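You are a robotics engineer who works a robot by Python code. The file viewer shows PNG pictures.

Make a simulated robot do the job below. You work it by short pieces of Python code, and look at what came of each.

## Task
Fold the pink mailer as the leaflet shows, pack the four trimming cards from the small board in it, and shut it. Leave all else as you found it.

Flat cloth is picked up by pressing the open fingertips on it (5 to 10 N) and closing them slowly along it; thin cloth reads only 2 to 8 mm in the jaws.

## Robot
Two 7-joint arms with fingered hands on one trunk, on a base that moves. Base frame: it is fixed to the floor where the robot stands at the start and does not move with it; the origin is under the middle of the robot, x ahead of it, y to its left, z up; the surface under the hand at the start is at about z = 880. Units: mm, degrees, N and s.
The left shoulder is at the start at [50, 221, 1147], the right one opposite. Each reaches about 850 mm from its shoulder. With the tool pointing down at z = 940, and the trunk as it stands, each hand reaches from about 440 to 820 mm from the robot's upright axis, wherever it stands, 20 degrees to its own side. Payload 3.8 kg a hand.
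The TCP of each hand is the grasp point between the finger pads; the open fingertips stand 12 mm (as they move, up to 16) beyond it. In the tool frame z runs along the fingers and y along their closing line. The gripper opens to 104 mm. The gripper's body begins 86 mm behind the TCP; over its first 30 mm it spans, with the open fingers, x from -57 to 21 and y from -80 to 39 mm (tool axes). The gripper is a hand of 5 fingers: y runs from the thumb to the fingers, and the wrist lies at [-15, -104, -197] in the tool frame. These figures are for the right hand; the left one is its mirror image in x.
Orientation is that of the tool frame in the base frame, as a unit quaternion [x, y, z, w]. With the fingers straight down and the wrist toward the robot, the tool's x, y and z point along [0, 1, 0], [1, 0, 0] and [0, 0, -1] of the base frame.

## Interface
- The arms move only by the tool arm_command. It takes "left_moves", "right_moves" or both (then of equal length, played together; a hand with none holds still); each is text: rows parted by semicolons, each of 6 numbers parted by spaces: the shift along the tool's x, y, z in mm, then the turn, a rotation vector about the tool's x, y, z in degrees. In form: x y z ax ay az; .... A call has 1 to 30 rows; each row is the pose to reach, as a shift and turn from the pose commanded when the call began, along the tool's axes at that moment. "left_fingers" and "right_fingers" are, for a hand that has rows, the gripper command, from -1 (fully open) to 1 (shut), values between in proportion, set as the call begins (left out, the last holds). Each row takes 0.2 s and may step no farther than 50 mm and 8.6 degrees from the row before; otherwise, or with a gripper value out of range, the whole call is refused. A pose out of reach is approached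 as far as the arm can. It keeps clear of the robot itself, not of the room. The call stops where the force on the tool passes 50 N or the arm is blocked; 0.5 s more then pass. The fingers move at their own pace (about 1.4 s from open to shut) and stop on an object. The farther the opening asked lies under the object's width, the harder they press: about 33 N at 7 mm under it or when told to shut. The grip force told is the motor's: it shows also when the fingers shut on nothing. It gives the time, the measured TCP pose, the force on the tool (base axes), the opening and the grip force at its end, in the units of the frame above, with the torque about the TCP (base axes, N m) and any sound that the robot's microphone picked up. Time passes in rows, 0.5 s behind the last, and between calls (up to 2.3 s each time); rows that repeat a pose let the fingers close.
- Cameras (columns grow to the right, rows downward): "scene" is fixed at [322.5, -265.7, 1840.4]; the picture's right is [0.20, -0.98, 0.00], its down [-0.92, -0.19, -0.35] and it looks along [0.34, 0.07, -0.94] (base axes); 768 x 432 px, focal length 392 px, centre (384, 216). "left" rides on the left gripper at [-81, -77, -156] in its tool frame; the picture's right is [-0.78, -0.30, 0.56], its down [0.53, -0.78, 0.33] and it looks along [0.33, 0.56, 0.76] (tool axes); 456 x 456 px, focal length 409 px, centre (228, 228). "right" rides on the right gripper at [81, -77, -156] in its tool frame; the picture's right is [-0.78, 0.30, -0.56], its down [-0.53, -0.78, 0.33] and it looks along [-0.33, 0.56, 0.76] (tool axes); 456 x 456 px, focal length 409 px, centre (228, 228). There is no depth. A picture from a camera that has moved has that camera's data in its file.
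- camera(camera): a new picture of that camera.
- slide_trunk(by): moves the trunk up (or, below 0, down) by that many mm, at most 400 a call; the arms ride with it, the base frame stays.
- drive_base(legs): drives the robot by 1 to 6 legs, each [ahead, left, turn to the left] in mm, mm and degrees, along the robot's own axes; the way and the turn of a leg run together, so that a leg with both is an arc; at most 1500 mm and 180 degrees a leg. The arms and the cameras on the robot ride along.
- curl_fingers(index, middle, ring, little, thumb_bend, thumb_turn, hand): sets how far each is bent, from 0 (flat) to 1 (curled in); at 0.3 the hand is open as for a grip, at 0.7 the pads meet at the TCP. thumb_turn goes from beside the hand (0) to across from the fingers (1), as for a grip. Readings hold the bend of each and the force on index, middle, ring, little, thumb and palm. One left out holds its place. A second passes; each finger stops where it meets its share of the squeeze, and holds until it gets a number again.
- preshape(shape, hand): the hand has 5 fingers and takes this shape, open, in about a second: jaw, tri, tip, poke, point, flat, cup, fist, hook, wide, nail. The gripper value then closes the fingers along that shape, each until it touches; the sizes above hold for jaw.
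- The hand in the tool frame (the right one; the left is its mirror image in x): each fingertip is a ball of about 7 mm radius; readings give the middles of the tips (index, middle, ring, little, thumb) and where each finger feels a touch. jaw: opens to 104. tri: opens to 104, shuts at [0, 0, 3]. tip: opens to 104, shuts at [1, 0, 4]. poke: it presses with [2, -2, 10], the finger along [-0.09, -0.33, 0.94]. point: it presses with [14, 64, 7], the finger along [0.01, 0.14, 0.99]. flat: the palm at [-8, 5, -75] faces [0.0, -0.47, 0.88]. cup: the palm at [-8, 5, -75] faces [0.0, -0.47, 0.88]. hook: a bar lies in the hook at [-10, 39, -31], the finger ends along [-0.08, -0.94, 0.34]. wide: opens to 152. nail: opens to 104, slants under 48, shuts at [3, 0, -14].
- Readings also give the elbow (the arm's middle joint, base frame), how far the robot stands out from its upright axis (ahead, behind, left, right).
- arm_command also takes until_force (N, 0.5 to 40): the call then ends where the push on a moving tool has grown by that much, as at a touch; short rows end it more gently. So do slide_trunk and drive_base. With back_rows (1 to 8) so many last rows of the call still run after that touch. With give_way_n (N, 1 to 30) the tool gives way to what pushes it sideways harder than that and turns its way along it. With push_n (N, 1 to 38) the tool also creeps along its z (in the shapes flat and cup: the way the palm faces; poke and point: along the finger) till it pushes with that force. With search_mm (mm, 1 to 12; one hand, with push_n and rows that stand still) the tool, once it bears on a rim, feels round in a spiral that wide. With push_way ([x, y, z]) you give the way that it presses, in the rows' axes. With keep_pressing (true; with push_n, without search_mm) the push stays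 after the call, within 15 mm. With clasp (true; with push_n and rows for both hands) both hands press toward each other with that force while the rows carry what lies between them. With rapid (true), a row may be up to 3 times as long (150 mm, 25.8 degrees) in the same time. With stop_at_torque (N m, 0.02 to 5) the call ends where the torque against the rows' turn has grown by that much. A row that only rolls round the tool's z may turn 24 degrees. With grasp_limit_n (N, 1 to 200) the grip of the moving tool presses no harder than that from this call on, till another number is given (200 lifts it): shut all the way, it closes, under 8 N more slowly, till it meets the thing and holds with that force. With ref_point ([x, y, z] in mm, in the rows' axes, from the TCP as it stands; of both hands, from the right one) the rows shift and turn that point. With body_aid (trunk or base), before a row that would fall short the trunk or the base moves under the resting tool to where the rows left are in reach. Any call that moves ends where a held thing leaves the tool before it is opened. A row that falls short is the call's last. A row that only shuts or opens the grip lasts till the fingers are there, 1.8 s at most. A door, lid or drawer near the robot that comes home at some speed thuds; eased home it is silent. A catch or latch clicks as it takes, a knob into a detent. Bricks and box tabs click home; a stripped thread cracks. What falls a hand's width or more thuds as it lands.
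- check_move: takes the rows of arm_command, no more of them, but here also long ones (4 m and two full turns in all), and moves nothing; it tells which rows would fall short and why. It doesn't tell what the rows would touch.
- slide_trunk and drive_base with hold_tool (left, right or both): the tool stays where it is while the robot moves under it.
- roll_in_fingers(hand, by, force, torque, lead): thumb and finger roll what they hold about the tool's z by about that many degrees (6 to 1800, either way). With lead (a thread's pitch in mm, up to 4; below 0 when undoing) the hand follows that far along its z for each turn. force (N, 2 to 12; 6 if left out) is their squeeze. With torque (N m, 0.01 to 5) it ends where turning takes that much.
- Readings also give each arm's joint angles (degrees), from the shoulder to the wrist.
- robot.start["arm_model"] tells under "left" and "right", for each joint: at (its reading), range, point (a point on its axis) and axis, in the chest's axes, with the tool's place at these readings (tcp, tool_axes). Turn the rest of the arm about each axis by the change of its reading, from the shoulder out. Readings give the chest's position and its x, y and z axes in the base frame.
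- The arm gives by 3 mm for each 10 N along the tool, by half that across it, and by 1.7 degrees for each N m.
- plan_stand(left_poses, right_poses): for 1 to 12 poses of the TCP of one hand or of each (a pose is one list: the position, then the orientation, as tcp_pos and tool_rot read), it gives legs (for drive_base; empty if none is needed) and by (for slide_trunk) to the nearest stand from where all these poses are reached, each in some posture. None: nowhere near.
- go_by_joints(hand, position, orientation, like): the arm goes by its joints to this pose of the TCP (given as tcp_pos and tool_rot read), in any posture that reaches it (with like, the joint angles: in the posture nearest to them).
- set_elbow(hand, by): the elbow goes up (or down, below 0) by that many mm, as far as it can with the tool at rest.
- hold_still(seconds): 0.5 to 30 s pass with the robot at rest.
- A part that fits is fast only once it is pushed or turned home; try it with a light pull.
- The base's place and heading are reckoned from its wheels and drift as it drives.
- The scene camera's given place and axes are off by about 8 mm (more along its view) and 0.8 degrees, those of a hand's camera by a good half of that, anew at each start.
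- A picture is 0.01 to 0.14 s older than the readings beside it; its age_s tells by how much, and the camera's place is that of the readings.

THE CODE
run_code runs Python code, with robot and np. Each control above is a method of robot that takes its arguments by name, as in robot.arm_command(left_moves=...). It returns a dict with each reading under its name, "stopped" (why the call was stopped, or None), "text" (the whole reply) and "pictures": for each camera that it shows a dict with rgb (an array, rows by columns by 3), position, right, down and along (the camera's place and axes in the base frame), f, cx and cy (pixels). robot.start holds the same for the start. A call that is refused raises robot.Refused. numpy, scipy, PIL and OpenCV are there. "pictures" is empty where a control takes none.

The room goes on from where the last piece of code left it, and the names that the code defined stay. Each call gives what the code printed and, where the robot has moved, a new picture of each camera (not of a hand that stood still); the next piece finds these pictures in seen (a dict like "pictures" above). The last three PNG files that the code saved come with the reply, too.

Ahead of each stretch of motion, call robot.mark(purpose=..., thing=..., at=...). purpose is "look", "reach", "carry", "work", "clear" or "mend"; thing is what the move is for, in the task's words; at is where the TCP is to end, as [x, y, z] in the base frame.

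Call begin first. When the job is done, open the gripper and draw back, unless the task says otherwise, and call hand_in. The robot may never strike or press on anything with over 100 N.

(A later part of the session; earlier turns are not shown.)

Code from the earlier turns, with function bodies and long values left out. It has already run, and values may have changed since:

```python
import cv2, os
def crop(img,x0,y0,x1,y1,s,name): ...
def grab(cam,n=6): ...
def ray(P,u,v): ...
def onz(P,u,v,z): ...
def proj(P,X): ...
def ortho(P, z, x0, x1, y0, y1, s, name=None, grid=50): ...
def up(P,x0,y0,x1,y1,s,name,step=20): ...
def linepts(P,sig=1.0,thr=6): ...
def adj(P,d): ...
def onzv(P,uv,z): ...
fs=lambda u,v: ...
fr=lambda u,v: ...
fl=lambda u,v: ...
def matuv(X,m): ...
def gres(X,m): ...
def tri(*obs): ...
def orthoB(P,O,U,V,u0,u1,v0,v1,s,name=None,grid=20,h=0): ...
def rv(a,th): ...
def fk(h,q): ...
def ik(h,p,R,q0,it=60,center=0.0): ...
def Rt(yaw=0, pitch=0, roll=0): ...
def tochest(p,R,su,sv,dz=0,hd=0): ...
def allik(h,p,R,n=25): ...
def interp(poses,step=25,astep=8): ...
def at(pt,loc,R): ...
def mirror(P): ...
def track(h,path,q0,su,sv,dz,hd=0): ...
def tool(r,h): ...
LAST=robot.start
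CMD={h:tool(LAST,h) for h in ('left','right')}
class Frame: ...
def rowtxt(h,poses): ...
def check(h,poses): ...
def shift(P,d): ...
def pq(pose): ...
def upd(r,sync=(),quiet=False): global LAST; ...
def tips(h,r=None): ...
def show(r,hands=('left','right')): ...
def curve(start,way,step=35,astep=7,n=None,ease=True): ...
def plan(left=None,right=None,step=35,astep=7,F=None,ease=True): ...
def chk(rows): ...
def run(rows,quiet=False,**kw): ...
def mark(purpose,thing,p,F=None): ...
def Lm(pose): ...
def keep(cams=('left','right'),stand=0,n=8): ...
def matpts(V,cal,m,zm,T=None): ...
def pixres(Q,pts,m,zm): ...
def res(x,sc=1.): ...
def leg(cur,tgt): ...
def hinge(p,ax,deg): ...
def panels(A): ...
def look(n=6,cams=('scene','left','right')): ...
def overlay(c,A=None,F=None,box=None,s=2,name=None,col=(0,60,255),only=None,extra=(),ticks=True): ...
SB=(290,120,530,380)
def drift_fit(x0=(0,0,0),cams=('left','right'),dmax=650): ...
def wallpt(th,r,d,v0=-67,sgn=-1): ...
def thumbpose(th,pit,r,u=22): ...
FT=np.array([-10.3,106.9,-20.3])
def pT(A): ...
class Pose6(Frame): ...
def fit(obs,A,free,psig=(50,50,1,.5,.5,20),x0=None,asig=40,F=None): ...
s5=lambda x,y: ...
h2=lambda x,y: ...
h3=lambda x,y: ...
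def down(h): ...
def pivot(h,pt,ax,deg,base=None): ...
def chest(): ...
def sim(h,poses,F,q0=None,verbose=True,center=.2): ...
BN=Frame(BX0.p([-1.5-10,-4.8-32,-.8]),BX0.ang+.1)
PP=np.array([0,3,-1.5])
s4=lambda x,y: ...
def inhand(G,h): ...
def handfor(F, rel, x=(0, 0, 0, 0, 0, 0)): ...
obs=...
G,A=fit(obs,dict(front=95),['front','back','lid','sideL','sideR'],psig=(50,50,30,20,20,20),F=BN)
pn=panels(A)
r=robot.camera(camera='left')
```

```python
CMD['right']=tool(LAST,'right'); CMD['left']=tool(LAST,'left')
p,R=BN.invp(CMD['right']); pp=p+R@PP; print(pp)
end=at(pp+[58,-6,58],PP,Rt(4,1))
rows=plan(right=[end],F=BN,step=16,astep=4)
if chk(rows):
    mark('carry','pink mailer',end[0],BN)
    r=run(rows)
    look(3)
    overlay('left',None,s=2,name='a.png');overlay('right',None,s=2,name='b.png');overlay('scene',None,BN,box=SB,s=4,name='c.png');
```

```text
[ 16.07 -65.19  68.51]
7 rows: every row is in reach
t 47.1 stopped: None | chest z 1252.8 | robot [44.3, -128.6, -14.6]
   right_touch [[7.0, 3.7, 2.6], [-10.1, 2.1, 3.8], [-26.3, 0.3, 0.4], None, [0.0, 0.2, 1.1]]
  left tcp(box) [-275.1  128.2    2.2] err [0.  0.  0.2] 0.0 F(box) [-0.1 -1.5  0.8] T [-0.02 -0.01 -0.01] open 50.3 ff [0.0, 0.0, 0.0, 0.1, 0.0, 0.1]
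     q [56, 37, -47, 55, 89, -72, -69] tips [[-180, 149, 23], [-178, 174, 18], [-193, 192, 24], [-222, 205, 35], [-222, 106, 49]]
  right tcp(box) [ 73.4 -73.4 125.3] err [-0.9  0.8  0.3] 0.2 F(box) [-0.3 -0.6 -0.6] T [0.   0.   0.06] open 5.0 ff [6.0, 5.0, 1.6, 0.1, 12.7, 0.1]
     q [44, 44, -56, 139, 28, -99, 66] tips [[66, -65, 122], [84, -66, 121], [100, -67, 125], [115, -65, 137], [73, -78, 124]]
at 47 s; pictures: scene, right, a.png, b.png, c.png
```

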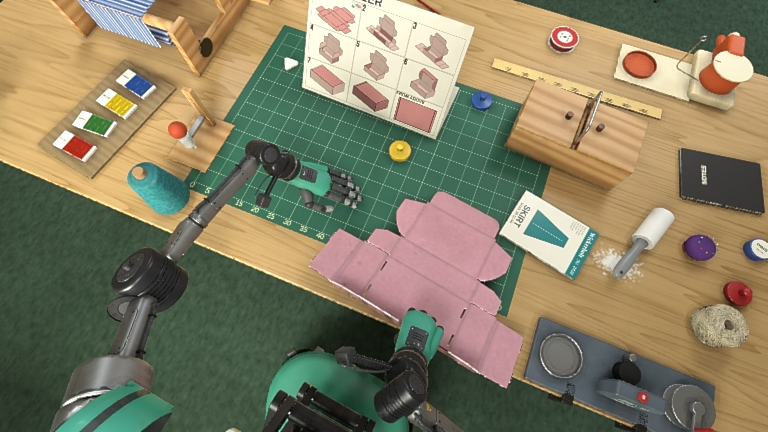

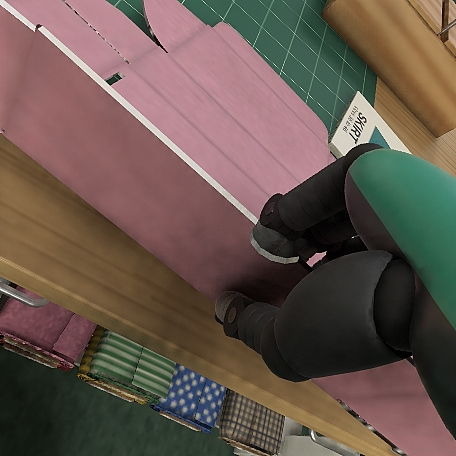

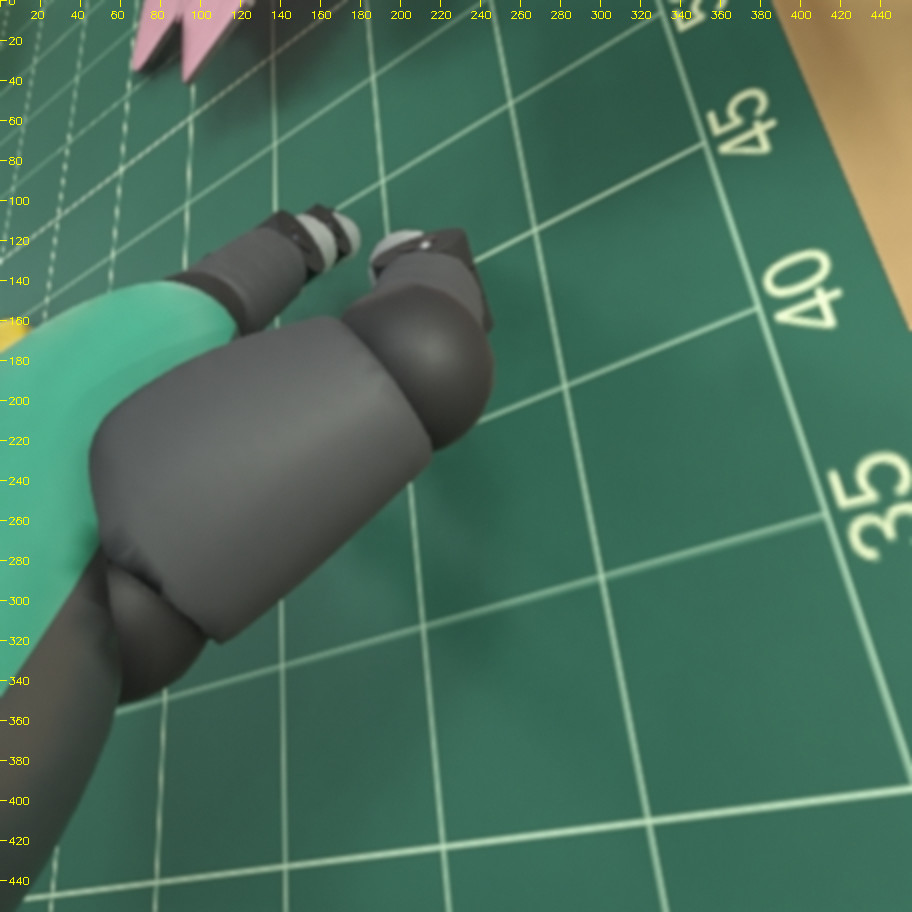

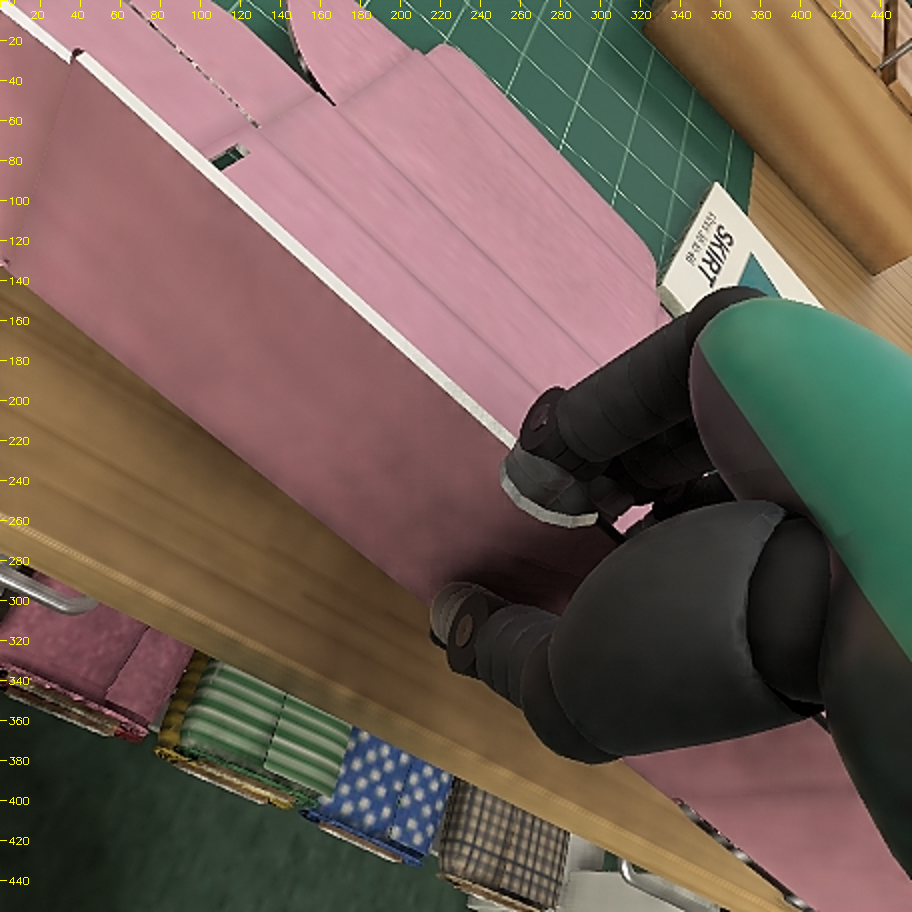

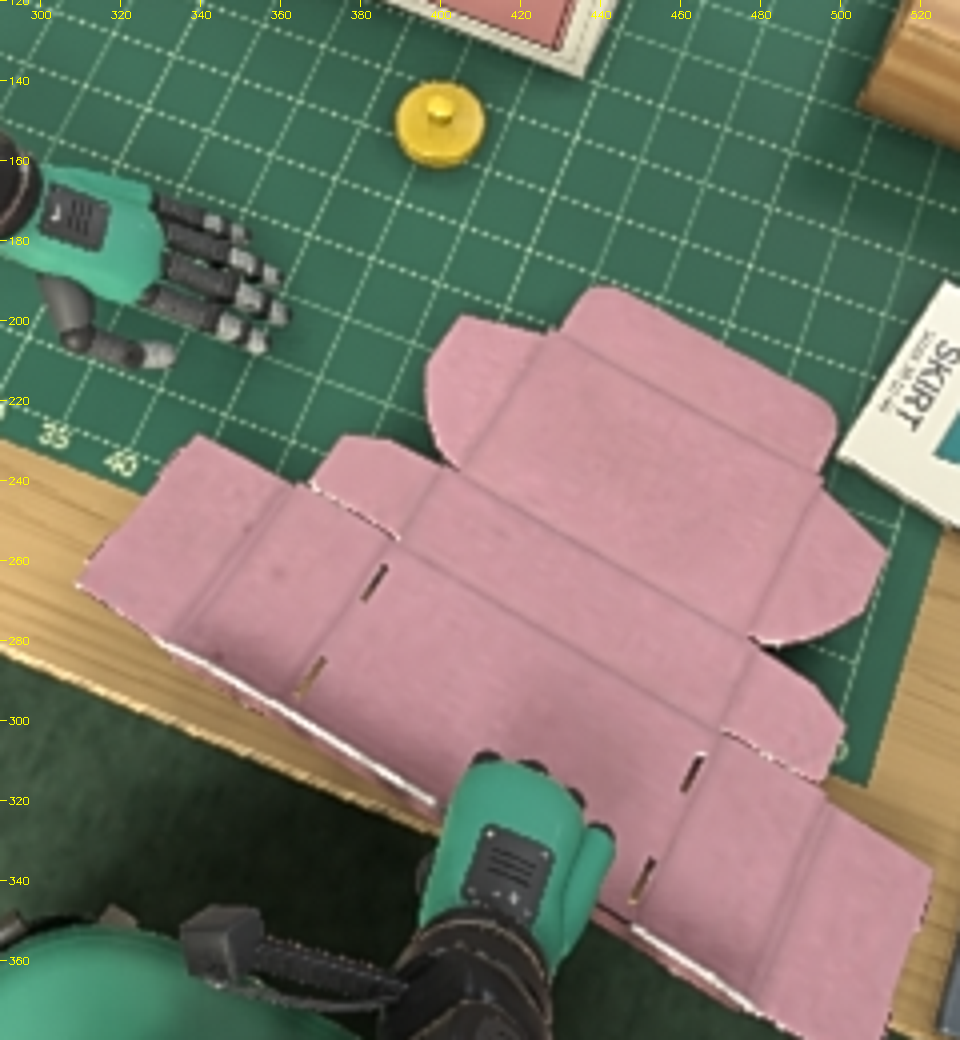

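```python
obs=[('scene',s4(463,315),'wingL',(-151.5,236)),('scene',s4(890,552),'wingR',(151.5,236)),('scene',s4(693,772),'floor',(102,35.5)),('scene',s4(375,583),'floor',(-102,35.5)),('scene',s4(312,677),'floor',(-102,-35.5)),('scene',s4(643,881),'floor',(102,-35.5)),
('scene',s4(933,872),'innR',(240,62)),('scene',s4(76,585),'innL',(-240,-62)),('scene',s4(197,434),'innL',(-240,62)),('scene',s4(847,727),'ebR',(168,112)),
('right',h2(260,127),'floor',(-106,68)),('right',h2(82,49),'front',(-105.5,-130)),('right',h2(518,442),'front',(-10,-130)),('right',h2(336,105),'lid',(-97,132)),
('left',h2(184,79),'wingL',(-151.5,236))]
G,A=fit(obs,dict(front=90),['front','back','lid'],psig=(80,50,100,20,20,20),F=BN,x0=[60,0,90,-16,0,-3])
pn=panels(A)
for k in('wingL','ebL','lid','tuck'): print(k,BN.inv(G.p(pn[k])).round().tolist())
def Lf(M,yaw,pitch=0,roll=0): return Lm(at((-M[0],M[1],M[2]),FT,Rt(yaw,pitch,roll)))
FT=np.array([-10.6,106.2,-19.2])
# hand points in the left tool frame: (tip, knuckle) per finger, thumb chain
HL={'i':((-12.7,95.6,-23.7),(-8,25,-66)),'m':((10.6,106.2,-19.2),(10,28,-68)),'r':((32.3,98.5,-24.5),(28,25,-68)),'l':((54.4,73.5,-34),(45,15,-72)),'t':((-38,39,-47),(-52,-5,-72))}
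def handpts(pose,H=HL,n=12):
    p,R=pose; return {k:p+np.linspace(a,b,n)@R.T for k,(a,b) in H.items()}
def clear(pose,G,A,names,F=None,H=HL):
    F=F or BN; T=pT(A); flat=panels({}); out={}
    for k,P in handpts(F.w(pose),H).items():
        best=None
        for nme in names:
            Q=(np.c_[G.inv(P),np.ones(len(P))]@np.linalg.inv(T[nme]).T)[:,:3]; poly=flat[nme][:,:2].astype(np.float32)
            for i,q in enumerate(Q):
                dd=max(0,-cv2.pointPolygonTest(poly,(float(q[0]),float(q[1])),True)); dz=max(0,abs(q[2]+1.5)-1.5)
                d=np.hypot(dd,dz)-(7+2*i/len(Q) if k!='t' else 9+4*i/len(Q))
                if best is None or d<best[0]: best=(round(d,1),nme,i,round(q[2]))
        out[k]=best
    return out
for yaw,pit,M in((74,6,(-50,166,5.5)),(78,6,(-46,168,5.5)),(78,10,(-44,168,5.5)),(70,8,(-44,172,5.5))):
    P=Lf(M,yaw,pit); print(yaw,pit,G.inv(BN.p(M)).round(),clear(P,G,A,['wingL','ebL','lid','innL','back']))
    sim('left',[P],BN)
```

```text
pose [ 62.7  -9.1  88.8 -17.4   1.   -4. ] {'front': '79.4±1.1', 'back': '1.9±1.7', 'lid': '-1.7±1.7'} res [-0.  -1.2 -0.1  0.6  0.5  1.3  0.1 -0.2 -0.6  1.1 -0.3  1.5  3.2 -0.9 -2.1 -0.6  0.8 -2.3  1.1 -0.1 -3.5  0.9  0.3 -0.4  0.1  0.6 -0.1  0.3 -0.7
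  3.4]
wingL [[-25.0, 125.0, 52.0], [-40.0, 130.0, 51.0], [-51.0, 141.0, 47.0], [-61.0, 156.0, 43.0], [-76.0, 184.0, 35.0], [-73.0, 227.0, 22.0], [-17.0, 240.0, 16.0]]
ebL [[-38.0, 65.0, 69.0], [-95.0, 69.0, 69.0], [-100.0, 73.0, 68.0], [-97.0, 110.0, 58.0], [-71.0, 122.0, 54.0], [-34.0, 121.0, 53.0]]
lid [[-25.0, 123.0, 52.0], [-17.0, 247.0, 14.0], [177.0, 233.0, 13.0], [168.0, 109.0, 51.0]]
tuck [[-12.0, 246.0, 14.0], [-9.0, 284.0, 2.0], [-3.0, 296.0, -2.0], [9.0, 300.0, -3.0], [159.0, 289.0, -4.0], [170.0, 283.0, -3.0], [175.0, 271.0, 1.0], [172.0, 233.0, 13.0]]
74 6 [-124.  184.  -30.] {'i': (np.float64(21.7), 'ebL', 9, -16), 'm': (np.float64(14.5), 'wingL', 3, -25), 'r': (np.float64(8.4), 'wingL', 3, -17), 'l': (np.float64(15.7), 'wingL', 0, -13), 't': (np.float64(10.9), 'innL', 11, -22)}
  e0 m50 [51, 27, -46, 57, 88, -65, -68] reach 573 elbow [-344. -211.  204.]
78 6 [-121.  186.  -30.] {'i': (np.float64(21.4), 'wingL', 3, -29), 'm': (np.float64(11.4), 'wingL', 4, -21), 'r': (np.float64(5.1), 'wingL', 3, -15), 'l': (np.float64(9.6), 'wingL', 0, -12), 't': (np.float64(15.3), 'innL', 11, -19)}
  e0 m46 [55, 23, -46, 49, 89, -68, -75] reach 590 elbow [-325. -195.  213.]
78 10 [-119.  186.  -30.] {'i': (np.float64(22.8), 'wingL', 3, -31), 'm': (np.float64(13.0), 'wingL', 4, -23), 'r': (np.float64(6.9), 'wingL', 3, -17), 'l': (np.float64(9.9), 'wingL', 0, -14), 't': (np.float64(21.9), 'innL', 11, -27)}
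  e0 m44 [53, 22, -43, 46, 91, -68, -79] reach 594 elbow [-320. -198.  207.]
70 8 [-119.  190.  -28.] {'i': (np.float64(20.1), 'wingL', 3, -29), 'm': (np.float64(11.6), 'wingL', 4, -22), 'r': (np.float64(6.4), 'wingL', 3, -17), 'l': (np.float64(12.9), 'wingL', 0, -14), 't': (np.float64(14.5), 'innL', 11, -25)}
  e0 m51 [48, 28, -45, 60, 87, -61, -63] reach 566 elbow [-347. -220.  195.]
at 47 s; pictures: none, as the robot has not moved
```

```python
for (ub,vb,yaw,pit) in((-104,200,82,12),(-104,200,78,10),(-108,198,76,10),(-112,196,74,10)):
    M=BN.inv(G.p([ub,vb,0])); M[2]=5.5
    P=Lf(M,yaw,pit); print(ub,vb,yaw,pit,M.round(),{k:(float(v[0]),)+v[1:] for k,v in clear(P,G,A,['wingL','ebL','lid','innL','back']).items()})
    # plan-view place of the thumb chain against the blank
    hp=handpts(BN.w(P),n=3)['t']; q=[]
    for X in hp:
        a=G.inv(X); b=G.inv(X+[0,0,1]); q.append((a-(b-a)*a[2]/(b-a)[2])[:2].round())
    print('   thumb',q)
    sim('left',[P],BN); print('  ',check('left',[BN.w(P)]).split('\n')[0])
```

```text
-104 200 82 12 [-28. 189.   6.] {'i': (10.4, 'wingL', 5, -21), 'm': (1.3, 'wingL', 6, -12), 'r': (-3.2, 'wingL', 5, -8), 'l': (-3.5, 'wingL', 1, -6), 't': (24.4, 'ebL', 6, -28)}
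   thumb [array([-164.,  134.]), array([-186.,  122.]), array([-208.,  109.])]
  e14 m25 [60, 12, -38, 27, 88, -72, -91] reach 617 elbow [-273. -170.  230.]
   left hand would fall short: row 1 (row 1: the arm is stretched; short by 15.0 mm and 2.0 degrees; the last pose is in reach with the trunk moved by -100.0 mm; with body_aid the robot looks for a place from which the rows are in reach)
-104 200 78 10 [-28. 189.   6.] {'i': (9.5, 'wingL', 5, -20), 'm': (0.6, 'wingL', 6, -12), 'r': (-3.7, 'wingL', 5, -7), 'l': (-2.7, 'wingL', 1, -6), 't': (17.2, 'ebL', 6, -26)}
   thumb [array([-159.,  130.]), array([-180.,  116.]), array([-201.,  102.])]
  e0 m30 [59, 15, -43, 32, 91, -68, -84] reach 612 elbow [-285. -175.  226.]
   every row is in reach
-108 198 76 10 [-32. 187.   6.] {'i': (11.4, 'wingL', 5, -21), 'm': (2.2, 'wingL', 6, -13), 'r': (-0.8, 'wingL', 4, -10), 'l': (-0.6, 'wingL', 0, -9), 't': (17.6, 'ebL', 5, -28)}
   thumb [array([-160.,  126.]), array([-181.,  112.]), array([-201.,   97.])]
  e0 m38 [56, 18, -43, 40, 90, -67, -79] reach 603 elbow [-301. -186.  214.]
   every row is in reach
-112 196 74 10 [-36. 186.   6.] {'i': (13.6, 'wingL', 4, -24), 'm': (5.0, 'wingL', 5, -16), 'r': (0.7, 'wingL', 4, -11), 'l': (3.5, 'wingL', 0, -10), 't': (18.2, 'ebL', 5, -29)}
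   thumb [array([-162.,  123.]), array([-182.,  107.]), array([-202.,   92.])]
  e0 m44 [53, 21, -43, 46, 90, -65, -75] reach 594 elbow [-314. -196.  206.]
   every row is in reach
at 47 s; pictures: scene
```

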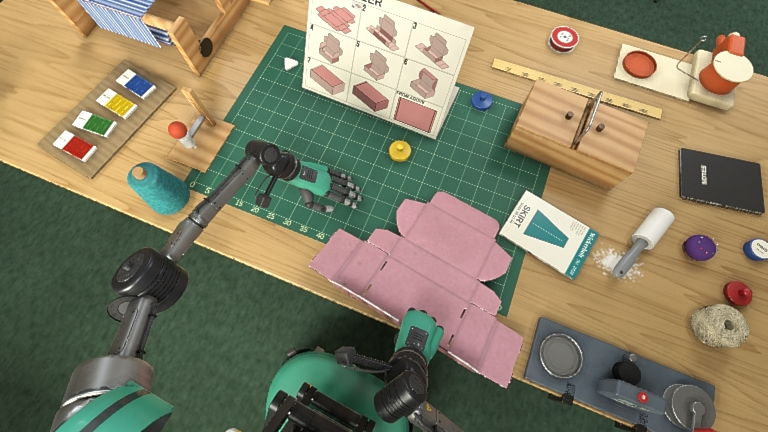

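```python
CMD['left']=tool(LAST,'left')
way=[Lf((-115,173,9),75,8),Lf((-31,188,5),78,10)]
rows=plan(left=way,F=BN,step=22)
if chk(rows):
    mark('reach','lid of the pink mailer',way[-1][0],BN)
    r=run(rows)
    look(3)
    overlay('left',A,G,s=2,name='a.png');overlay('scene',A,G,box=SB,s=4,name='c.png');
```

```text
9 rows: every row is in reach
t 49.2 stopped: None | chest z 1252.0 | robot [44.3, -128.6, -14.6]
   left_touch [None, None, [31.8, 76.2, -54.3], None, None]
   right_touch [[6.7, 4.9, 3.4], [-10.6, 1.0, 3.6], [-26.4, -1.1, 0.0], None, [0.0, 0.0, 0.4]]
  left tcp(box) [-127.5  156.6  -34.7] err [ 0.3 -0.  -2.4] 0.3 F(box) [-0.4 -0.2  0.4] T [-0.01 -0.02  0.01] open 50.3 ff [0.1, 0.3, 0.6, 0.1, 0.0, 0.1]
     q [59, 16, -47, 32, 95, -67, -85] tips [[-37, 162, 5], [-30, 187, 2], [-43, 207, 6], [-72, 223, 13], [-88, 125, 19]]
  right tcp(box) [ 73.4 -73.  125.8] err [-0.9  1.2  0.8] 0.3 F(box) [ 0.  -0.5  0.3] T [ 0.06  0.02 -0.01] open 5.0 ff [7.7, 4.3, 0.5, 0.0, 12.5, 0.1]
     q [44, 43, -55, 139, 28, -100, 66] tips [[66, -64, 123], [84, -66, 122], [100, -66, 125], [115, -64, 138], [73, -78, 125]]
at 49 s; pictures: scene, left, a.png, c.png
```

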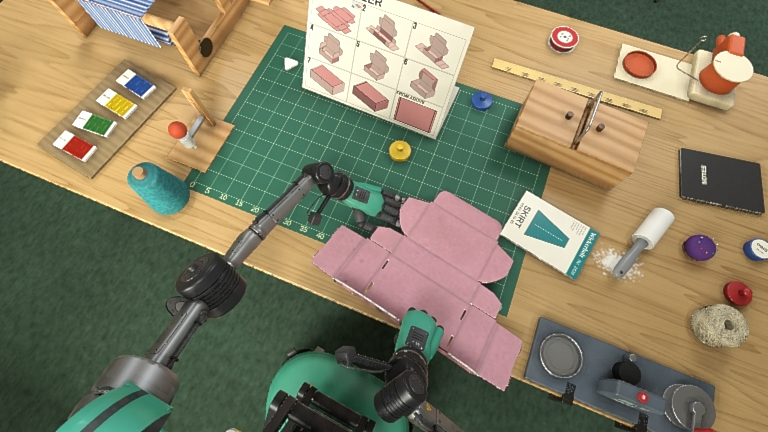

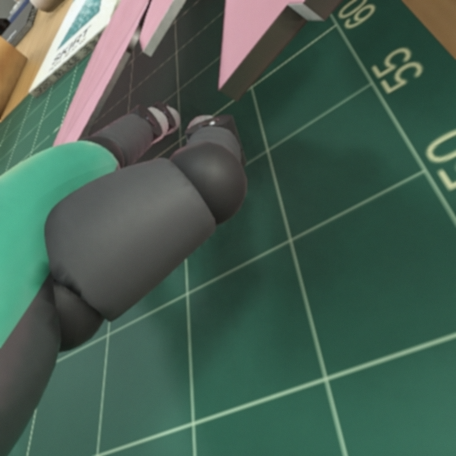

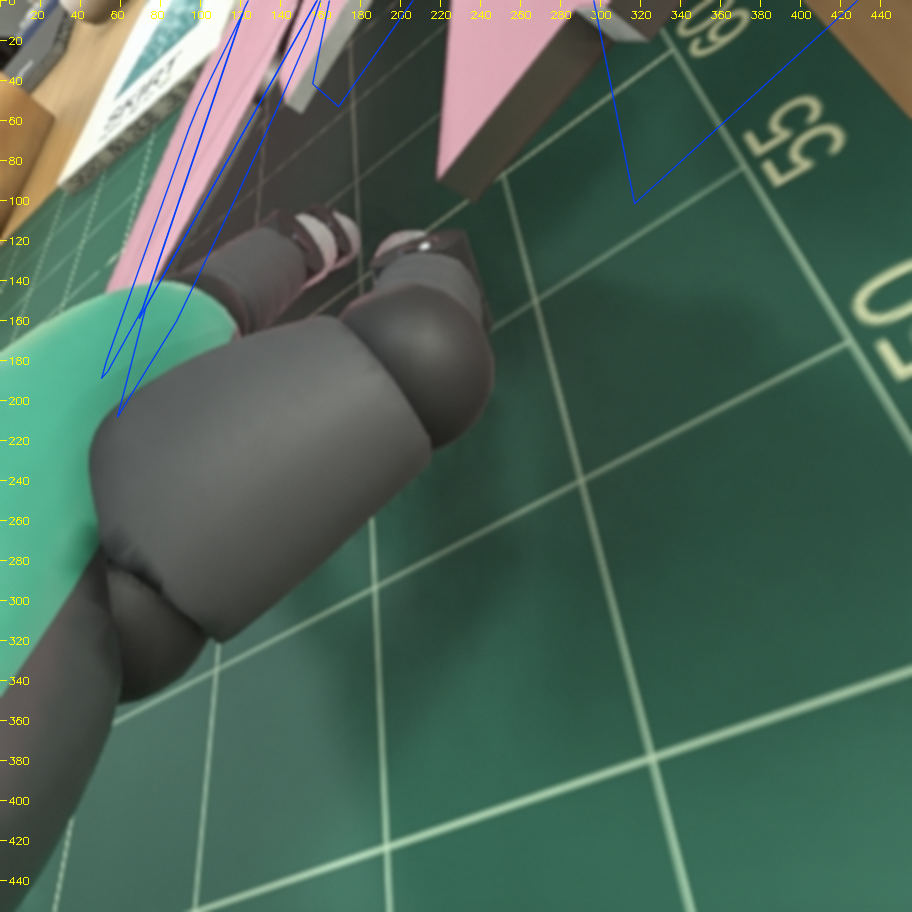

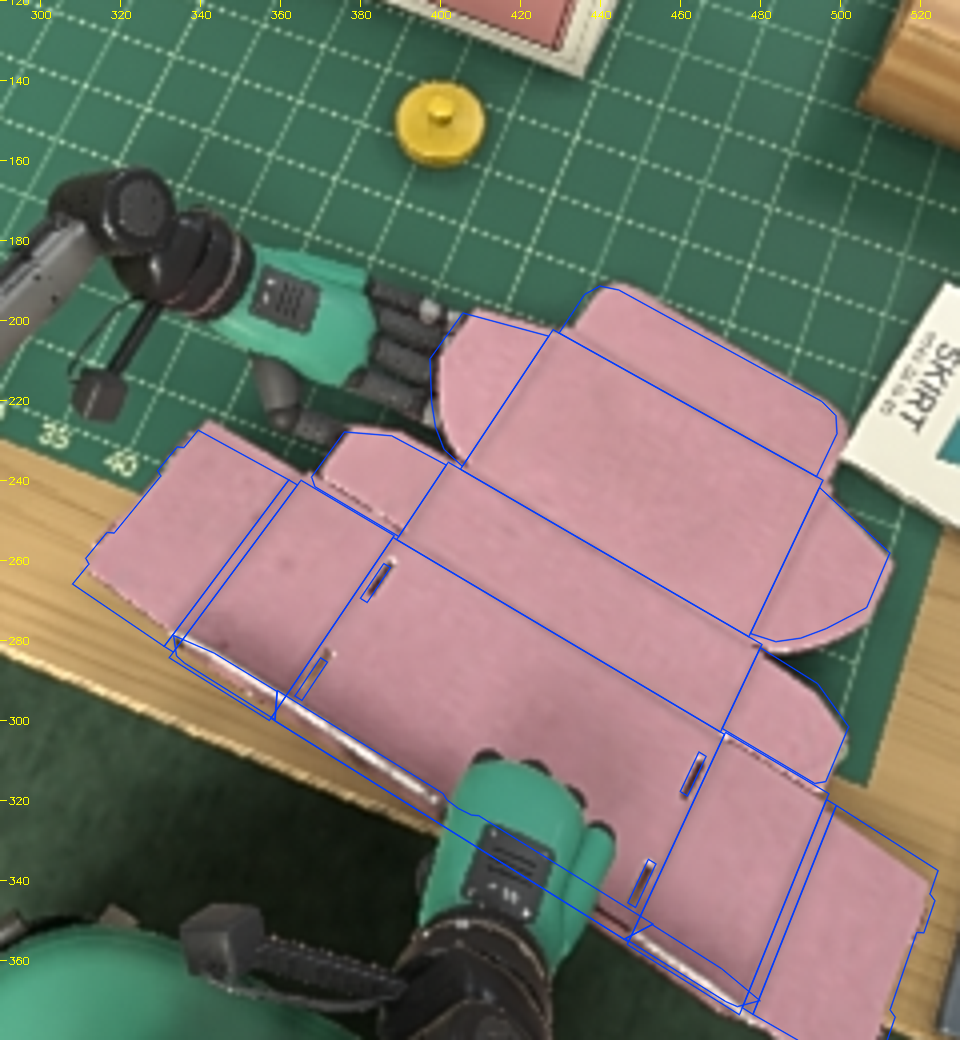

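```python
CMD['left']=tool(LAST,'left'); CMD['right']=tool(LAST,'right')
pl,Rl=BN.invp(CMD['left']); K=pl+Rl@np.array(LAST['left_touch'][2]); print('K',K,G.inv(BN.p(K)))
pr,Rr=BN.invp(CMD['right']); pp=pr+Rr@PP; print('pp',pp,G.inv(BN.p(pp)))
Kb=np.array([-151.5,G.inv(BN.p(K))[1]-4,0]); ppb=G.inv(BN.p(pp))
def blank_at(C,yaw,Kz):
    s=np.degrees(np.arcsin((Kz+3-C[2])/(Kb[1]+67)))
    R=rv([0,0,1],np.radians(yaw))@rv([1,0,0],np.radians(s))
    X=Frame([0,0,0],0); X.R=BN.R@R; X.O=BN.p(np.array(C)+R@[0,67,0]); return X
C0_=BN.inv(G.p([0,-67,0])); print(C0_)
wl=[];wr=[]
for k in(.33,.66,1.):
    C=C0_+(np.array([2,-75,0.5])-C0_)*k; Kz=K[2]+24*k
    X=blank_at(C,-5.3*(1-k),Kz)
    Kn=BN.inv(X.p(Kb+[0,0,-3])); Rn=rv([0,0,1],np.radians(4*k))@Rl
    PL=(Kn-Rn@np.array(LAST['left_touch'][2]),Rn); wl.append(PL)
    pn_=BN.inv(X.p(ppb)); wr.append(at(pn_,PP,Rt(4+3*k,1+9*k)))
    print(k,(PL[0]+PL[1]@[10.6,106.2,-19.2]).round(),pn_.round(),{a:(float(v[0]),)+v[1:] for a,v in clear(PL,X,dict(front=90),['wingL','ebL','lid','innL','back']).items()})
rows=plan(left=wl,right=wr,F=BN,step=14,astep=4)
ok=chk(rows)
```

```text
K [-69.53 200.9   31.93] [-146.62  208.09    4.65]
pp [ 73.2  -70.01 127.33] [ 14.64 -68.79  18.9 ]
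[ 58.18 -72.89 108.86]
0.33 [-55. 192.  10.] [ 54. -74.  92.] {'i': (14.0, 'wingL', 4, -24), 'm': (7.7, 'wingL', 6, -16), 'r': (7.0, 'wingL', 5, -15), 'l': (11.7, 'wingL', 0, -21), 't': (12.0, 'ebL', 4, -20)}
0.66 [-82. 190.  18.] [ 36. -77.  56.] {'i': (8.4, 'wingL', 4, -17), 'm': (5.0, 'wingL', 5, -16), 'r': (6.5, 'wingL', 5, -15), 'l': (14.6, 'wingL', 1, -22), 't': (3.1, 'ebL', 3, -8)}
1.0 [-110.  180.   27.] [ 17. -81.  19.] {'i': (2.6, 'wingL', 3, -13), 'm': (1.5, 'wingL', 5, -12), 'r': (5.8, 'wingL', 5, -14), 'l': (17.1, 'wingL', 1, -25), 't': (2.6, 'ebL', 0, 0)}
10 rows: every row is in reach
at 49 s; pictures: scene
```

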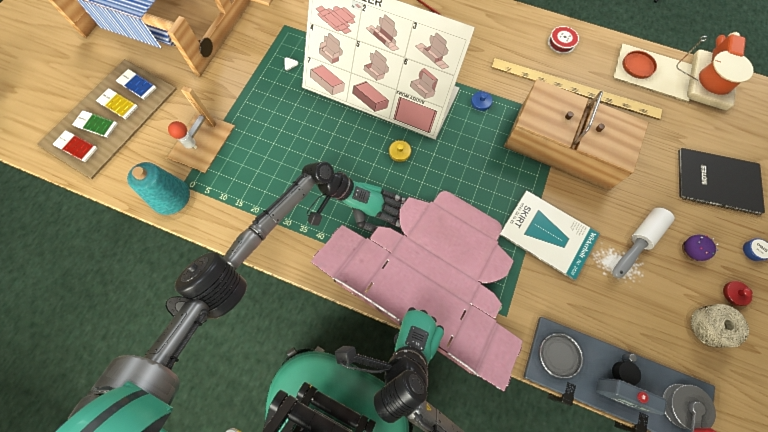

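```python
wl=[];wr=[]
for k in(.33,.66,1.):
    C=C0_+(np.array([2,-76,0.5])-C0_)*k; Kz=K[2]+26*k
    X=blank_at(C,-5.3*(1-k),Kz)
    Kn=BN.inv(X.p(Kb+[0,0,-3])); Rn=rv([0,0,1],np.radians(1.5*k))@Rl
    wl.append((Kn-Rn@np.array(LAST['left_touch'][2]),Rn))
    wr.append(at(BN.inv(X.p(ppb))-[0,0,2*k],PP,Rt(4+1*k,1+7*k)))
rows=plan(left=wl,right=wr,F=BN,step=14,astep=4)
if chk(rows):
    mark('carry','pink mailer',wr[-1][0],BN)
    r=run(rows)
    look(3)
    overlay('left',dict(front=90),X,s=2,name='a.png');overlay('right',dict(front=90),X,s=2,name='b.png');overlay('scene',dict(front=90),X,box=SB,s=4,name='c.png');
```

```text
10 rows: every row is in reach
t 51.7 stopped: None | chest z 1252.7 | robot [44.3, -128.6, -14.6]
   right_touch [[7.0, 4.6, 4.3], [-9.4, 1.3, 3.8], None, None, [-0.1, 0.0, -0.3]]
  left tcp(box) [-207.1  142.7   -8.2] err [-0.8 -0.4  0.4] 0.3 F(box) [-0.4  1.   0.7] T [-0.   -0.03  0.  ] open 50.2 ff [0.0, 0.1, 0.0, 0.0, 0.0, 0.0]
     q [56, 28, -43, 44, 96, -72, -82] tips [[-116, 151, 32], [-111, 176, 29], [-124, 196, 33], [-153, 211, 39], [-168, 114, 45]]
  right tcp(box) [ 17.4 -85.   15. ] err [ 0.5 -0.3  0.4] 0.2 F(box) [-0.7  0.   0.9] T [ 0.07 -0.06 -0.03] open 5.1 ff [8.1, 4.7, 0.2, 0.0, 12.9, 0.0]
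     q [36, 37, -74, 129, -2, -88, 74] tips [[10, -76, 13], [27, -79, 13], [44, -81, 15], [59, -77, 28], [17, -90, 14]]
at 52 s; pictures: scene, right, left, a.png, b.png, c.png
```

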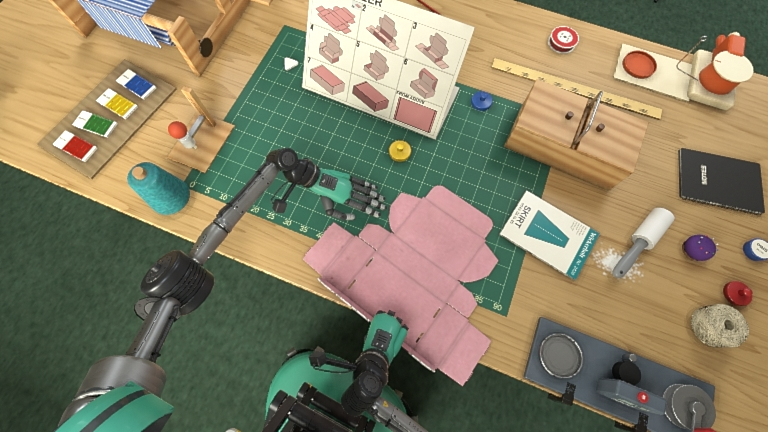

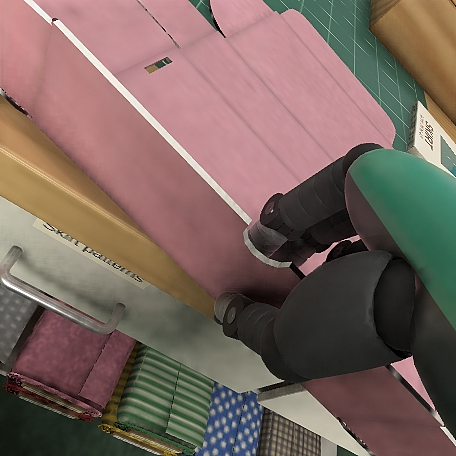

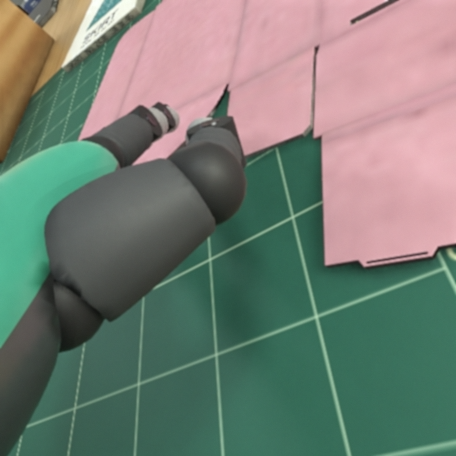

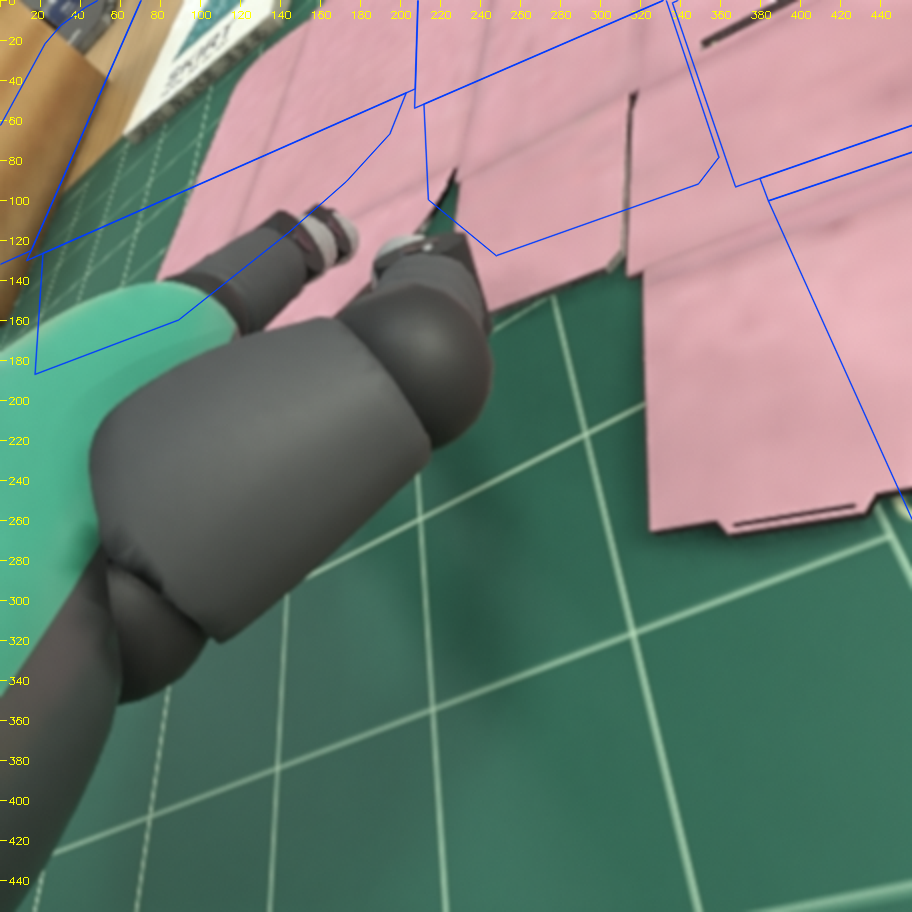

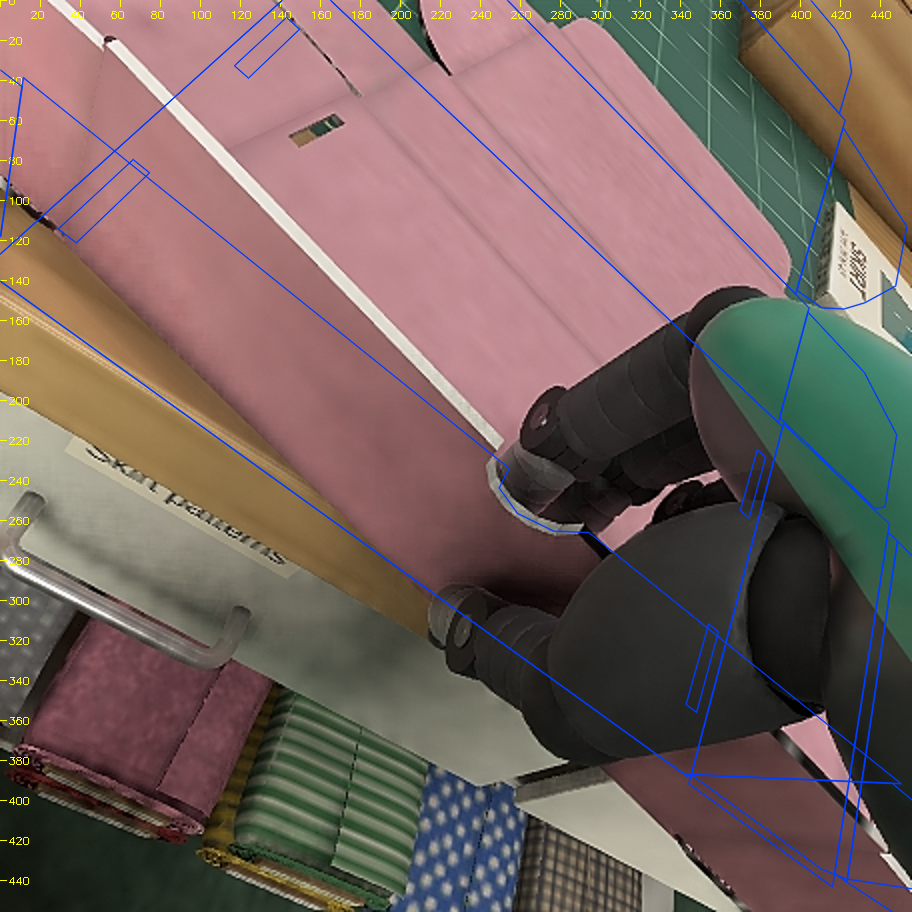

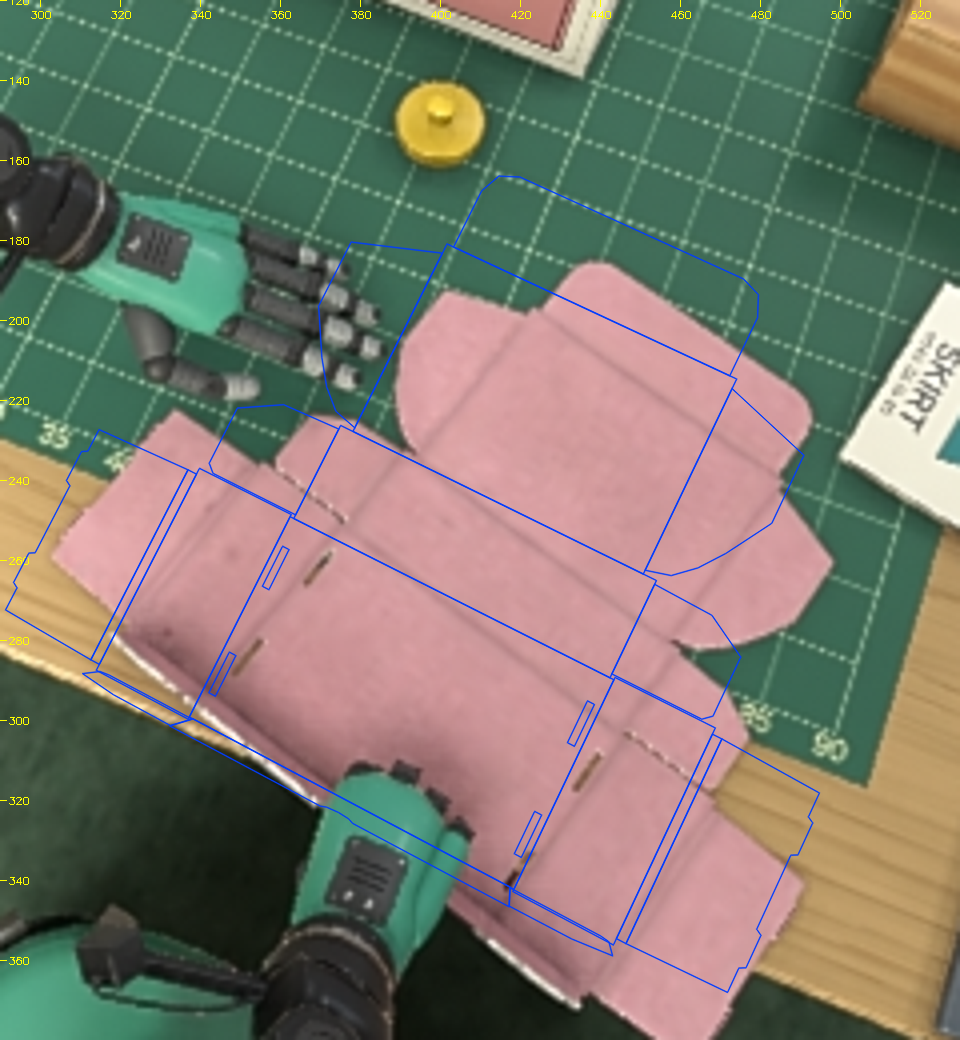

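```python
CMD['left']=tool(LAST,'left'); CMD['right']=tool(LAST,'right')
wl=[Lf((-160,174,22),77,10),Lf((-185,170,9),77,10)]
wr=[at((24,-78,40),PP,Rt(10,6)),at((42,-66,126),PP,Rt(20,1))]
rows=plan(left=wl,right=wr,F=BN,step=16,astep=4)
if chk(rows):
    mark('mend','pink mailer',wr[-1][0],BN)
    r=run(rows)
    look(3)
    overlay('left',None,s=2,name='a.png');overlay('right',None,s=2,name='b.png');overlay('scene',None,box=SB,s=4,name='c.png');
```

```text
9 rows: every row is in reach
t 54.0 stopped: None | chest z 1254.3 | robot [44.3, -128.6, -14.6]
   right_touch [[6.9, 5.3, 2.9], [-9.4, 0.7, 3.3], [-25.8, -3.1, -0.7], None, [0.0, -0.1, 0.4]]
  left tcp(box) [-281.2  136.8  -26.4] err [ 0.1 -0.1  1.9] 0.5 F(box) [ 0.3  0.8 -0.3] T [ 0.01 -0.02  0.02] open 50.6 ff [0.1, 0.1, 0.0, 0.1, 0.1, 0.1]
     q [59, 27, -40, 27, 97, -78, -97] tips [[-190, 144, 13], [-185, 169, 11], [-198, 189, 15], [-227, 205, 21], [-240, 107, 27]]
  right tcp(box) [ 43.2 -68.3 124.2] err [ 0.2  0.5 -0.3] 0.2 F(box) [ 0.7  0.1 -0.4] T [-0.    0.01  0.02] open 5.1 ff [7.5, 4.4, 0.3, 0.1, 12.2, 0.1]
     q [48, 44, -58, 136, 34, -88, 54] tips [[34, -62, 121], [51, -59, 120], [69, -57, 125], [81, -48, 136], [44, -73, 123]]
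at 54 s; pictures: scene, right, left, a.png, b.png, c.png
```

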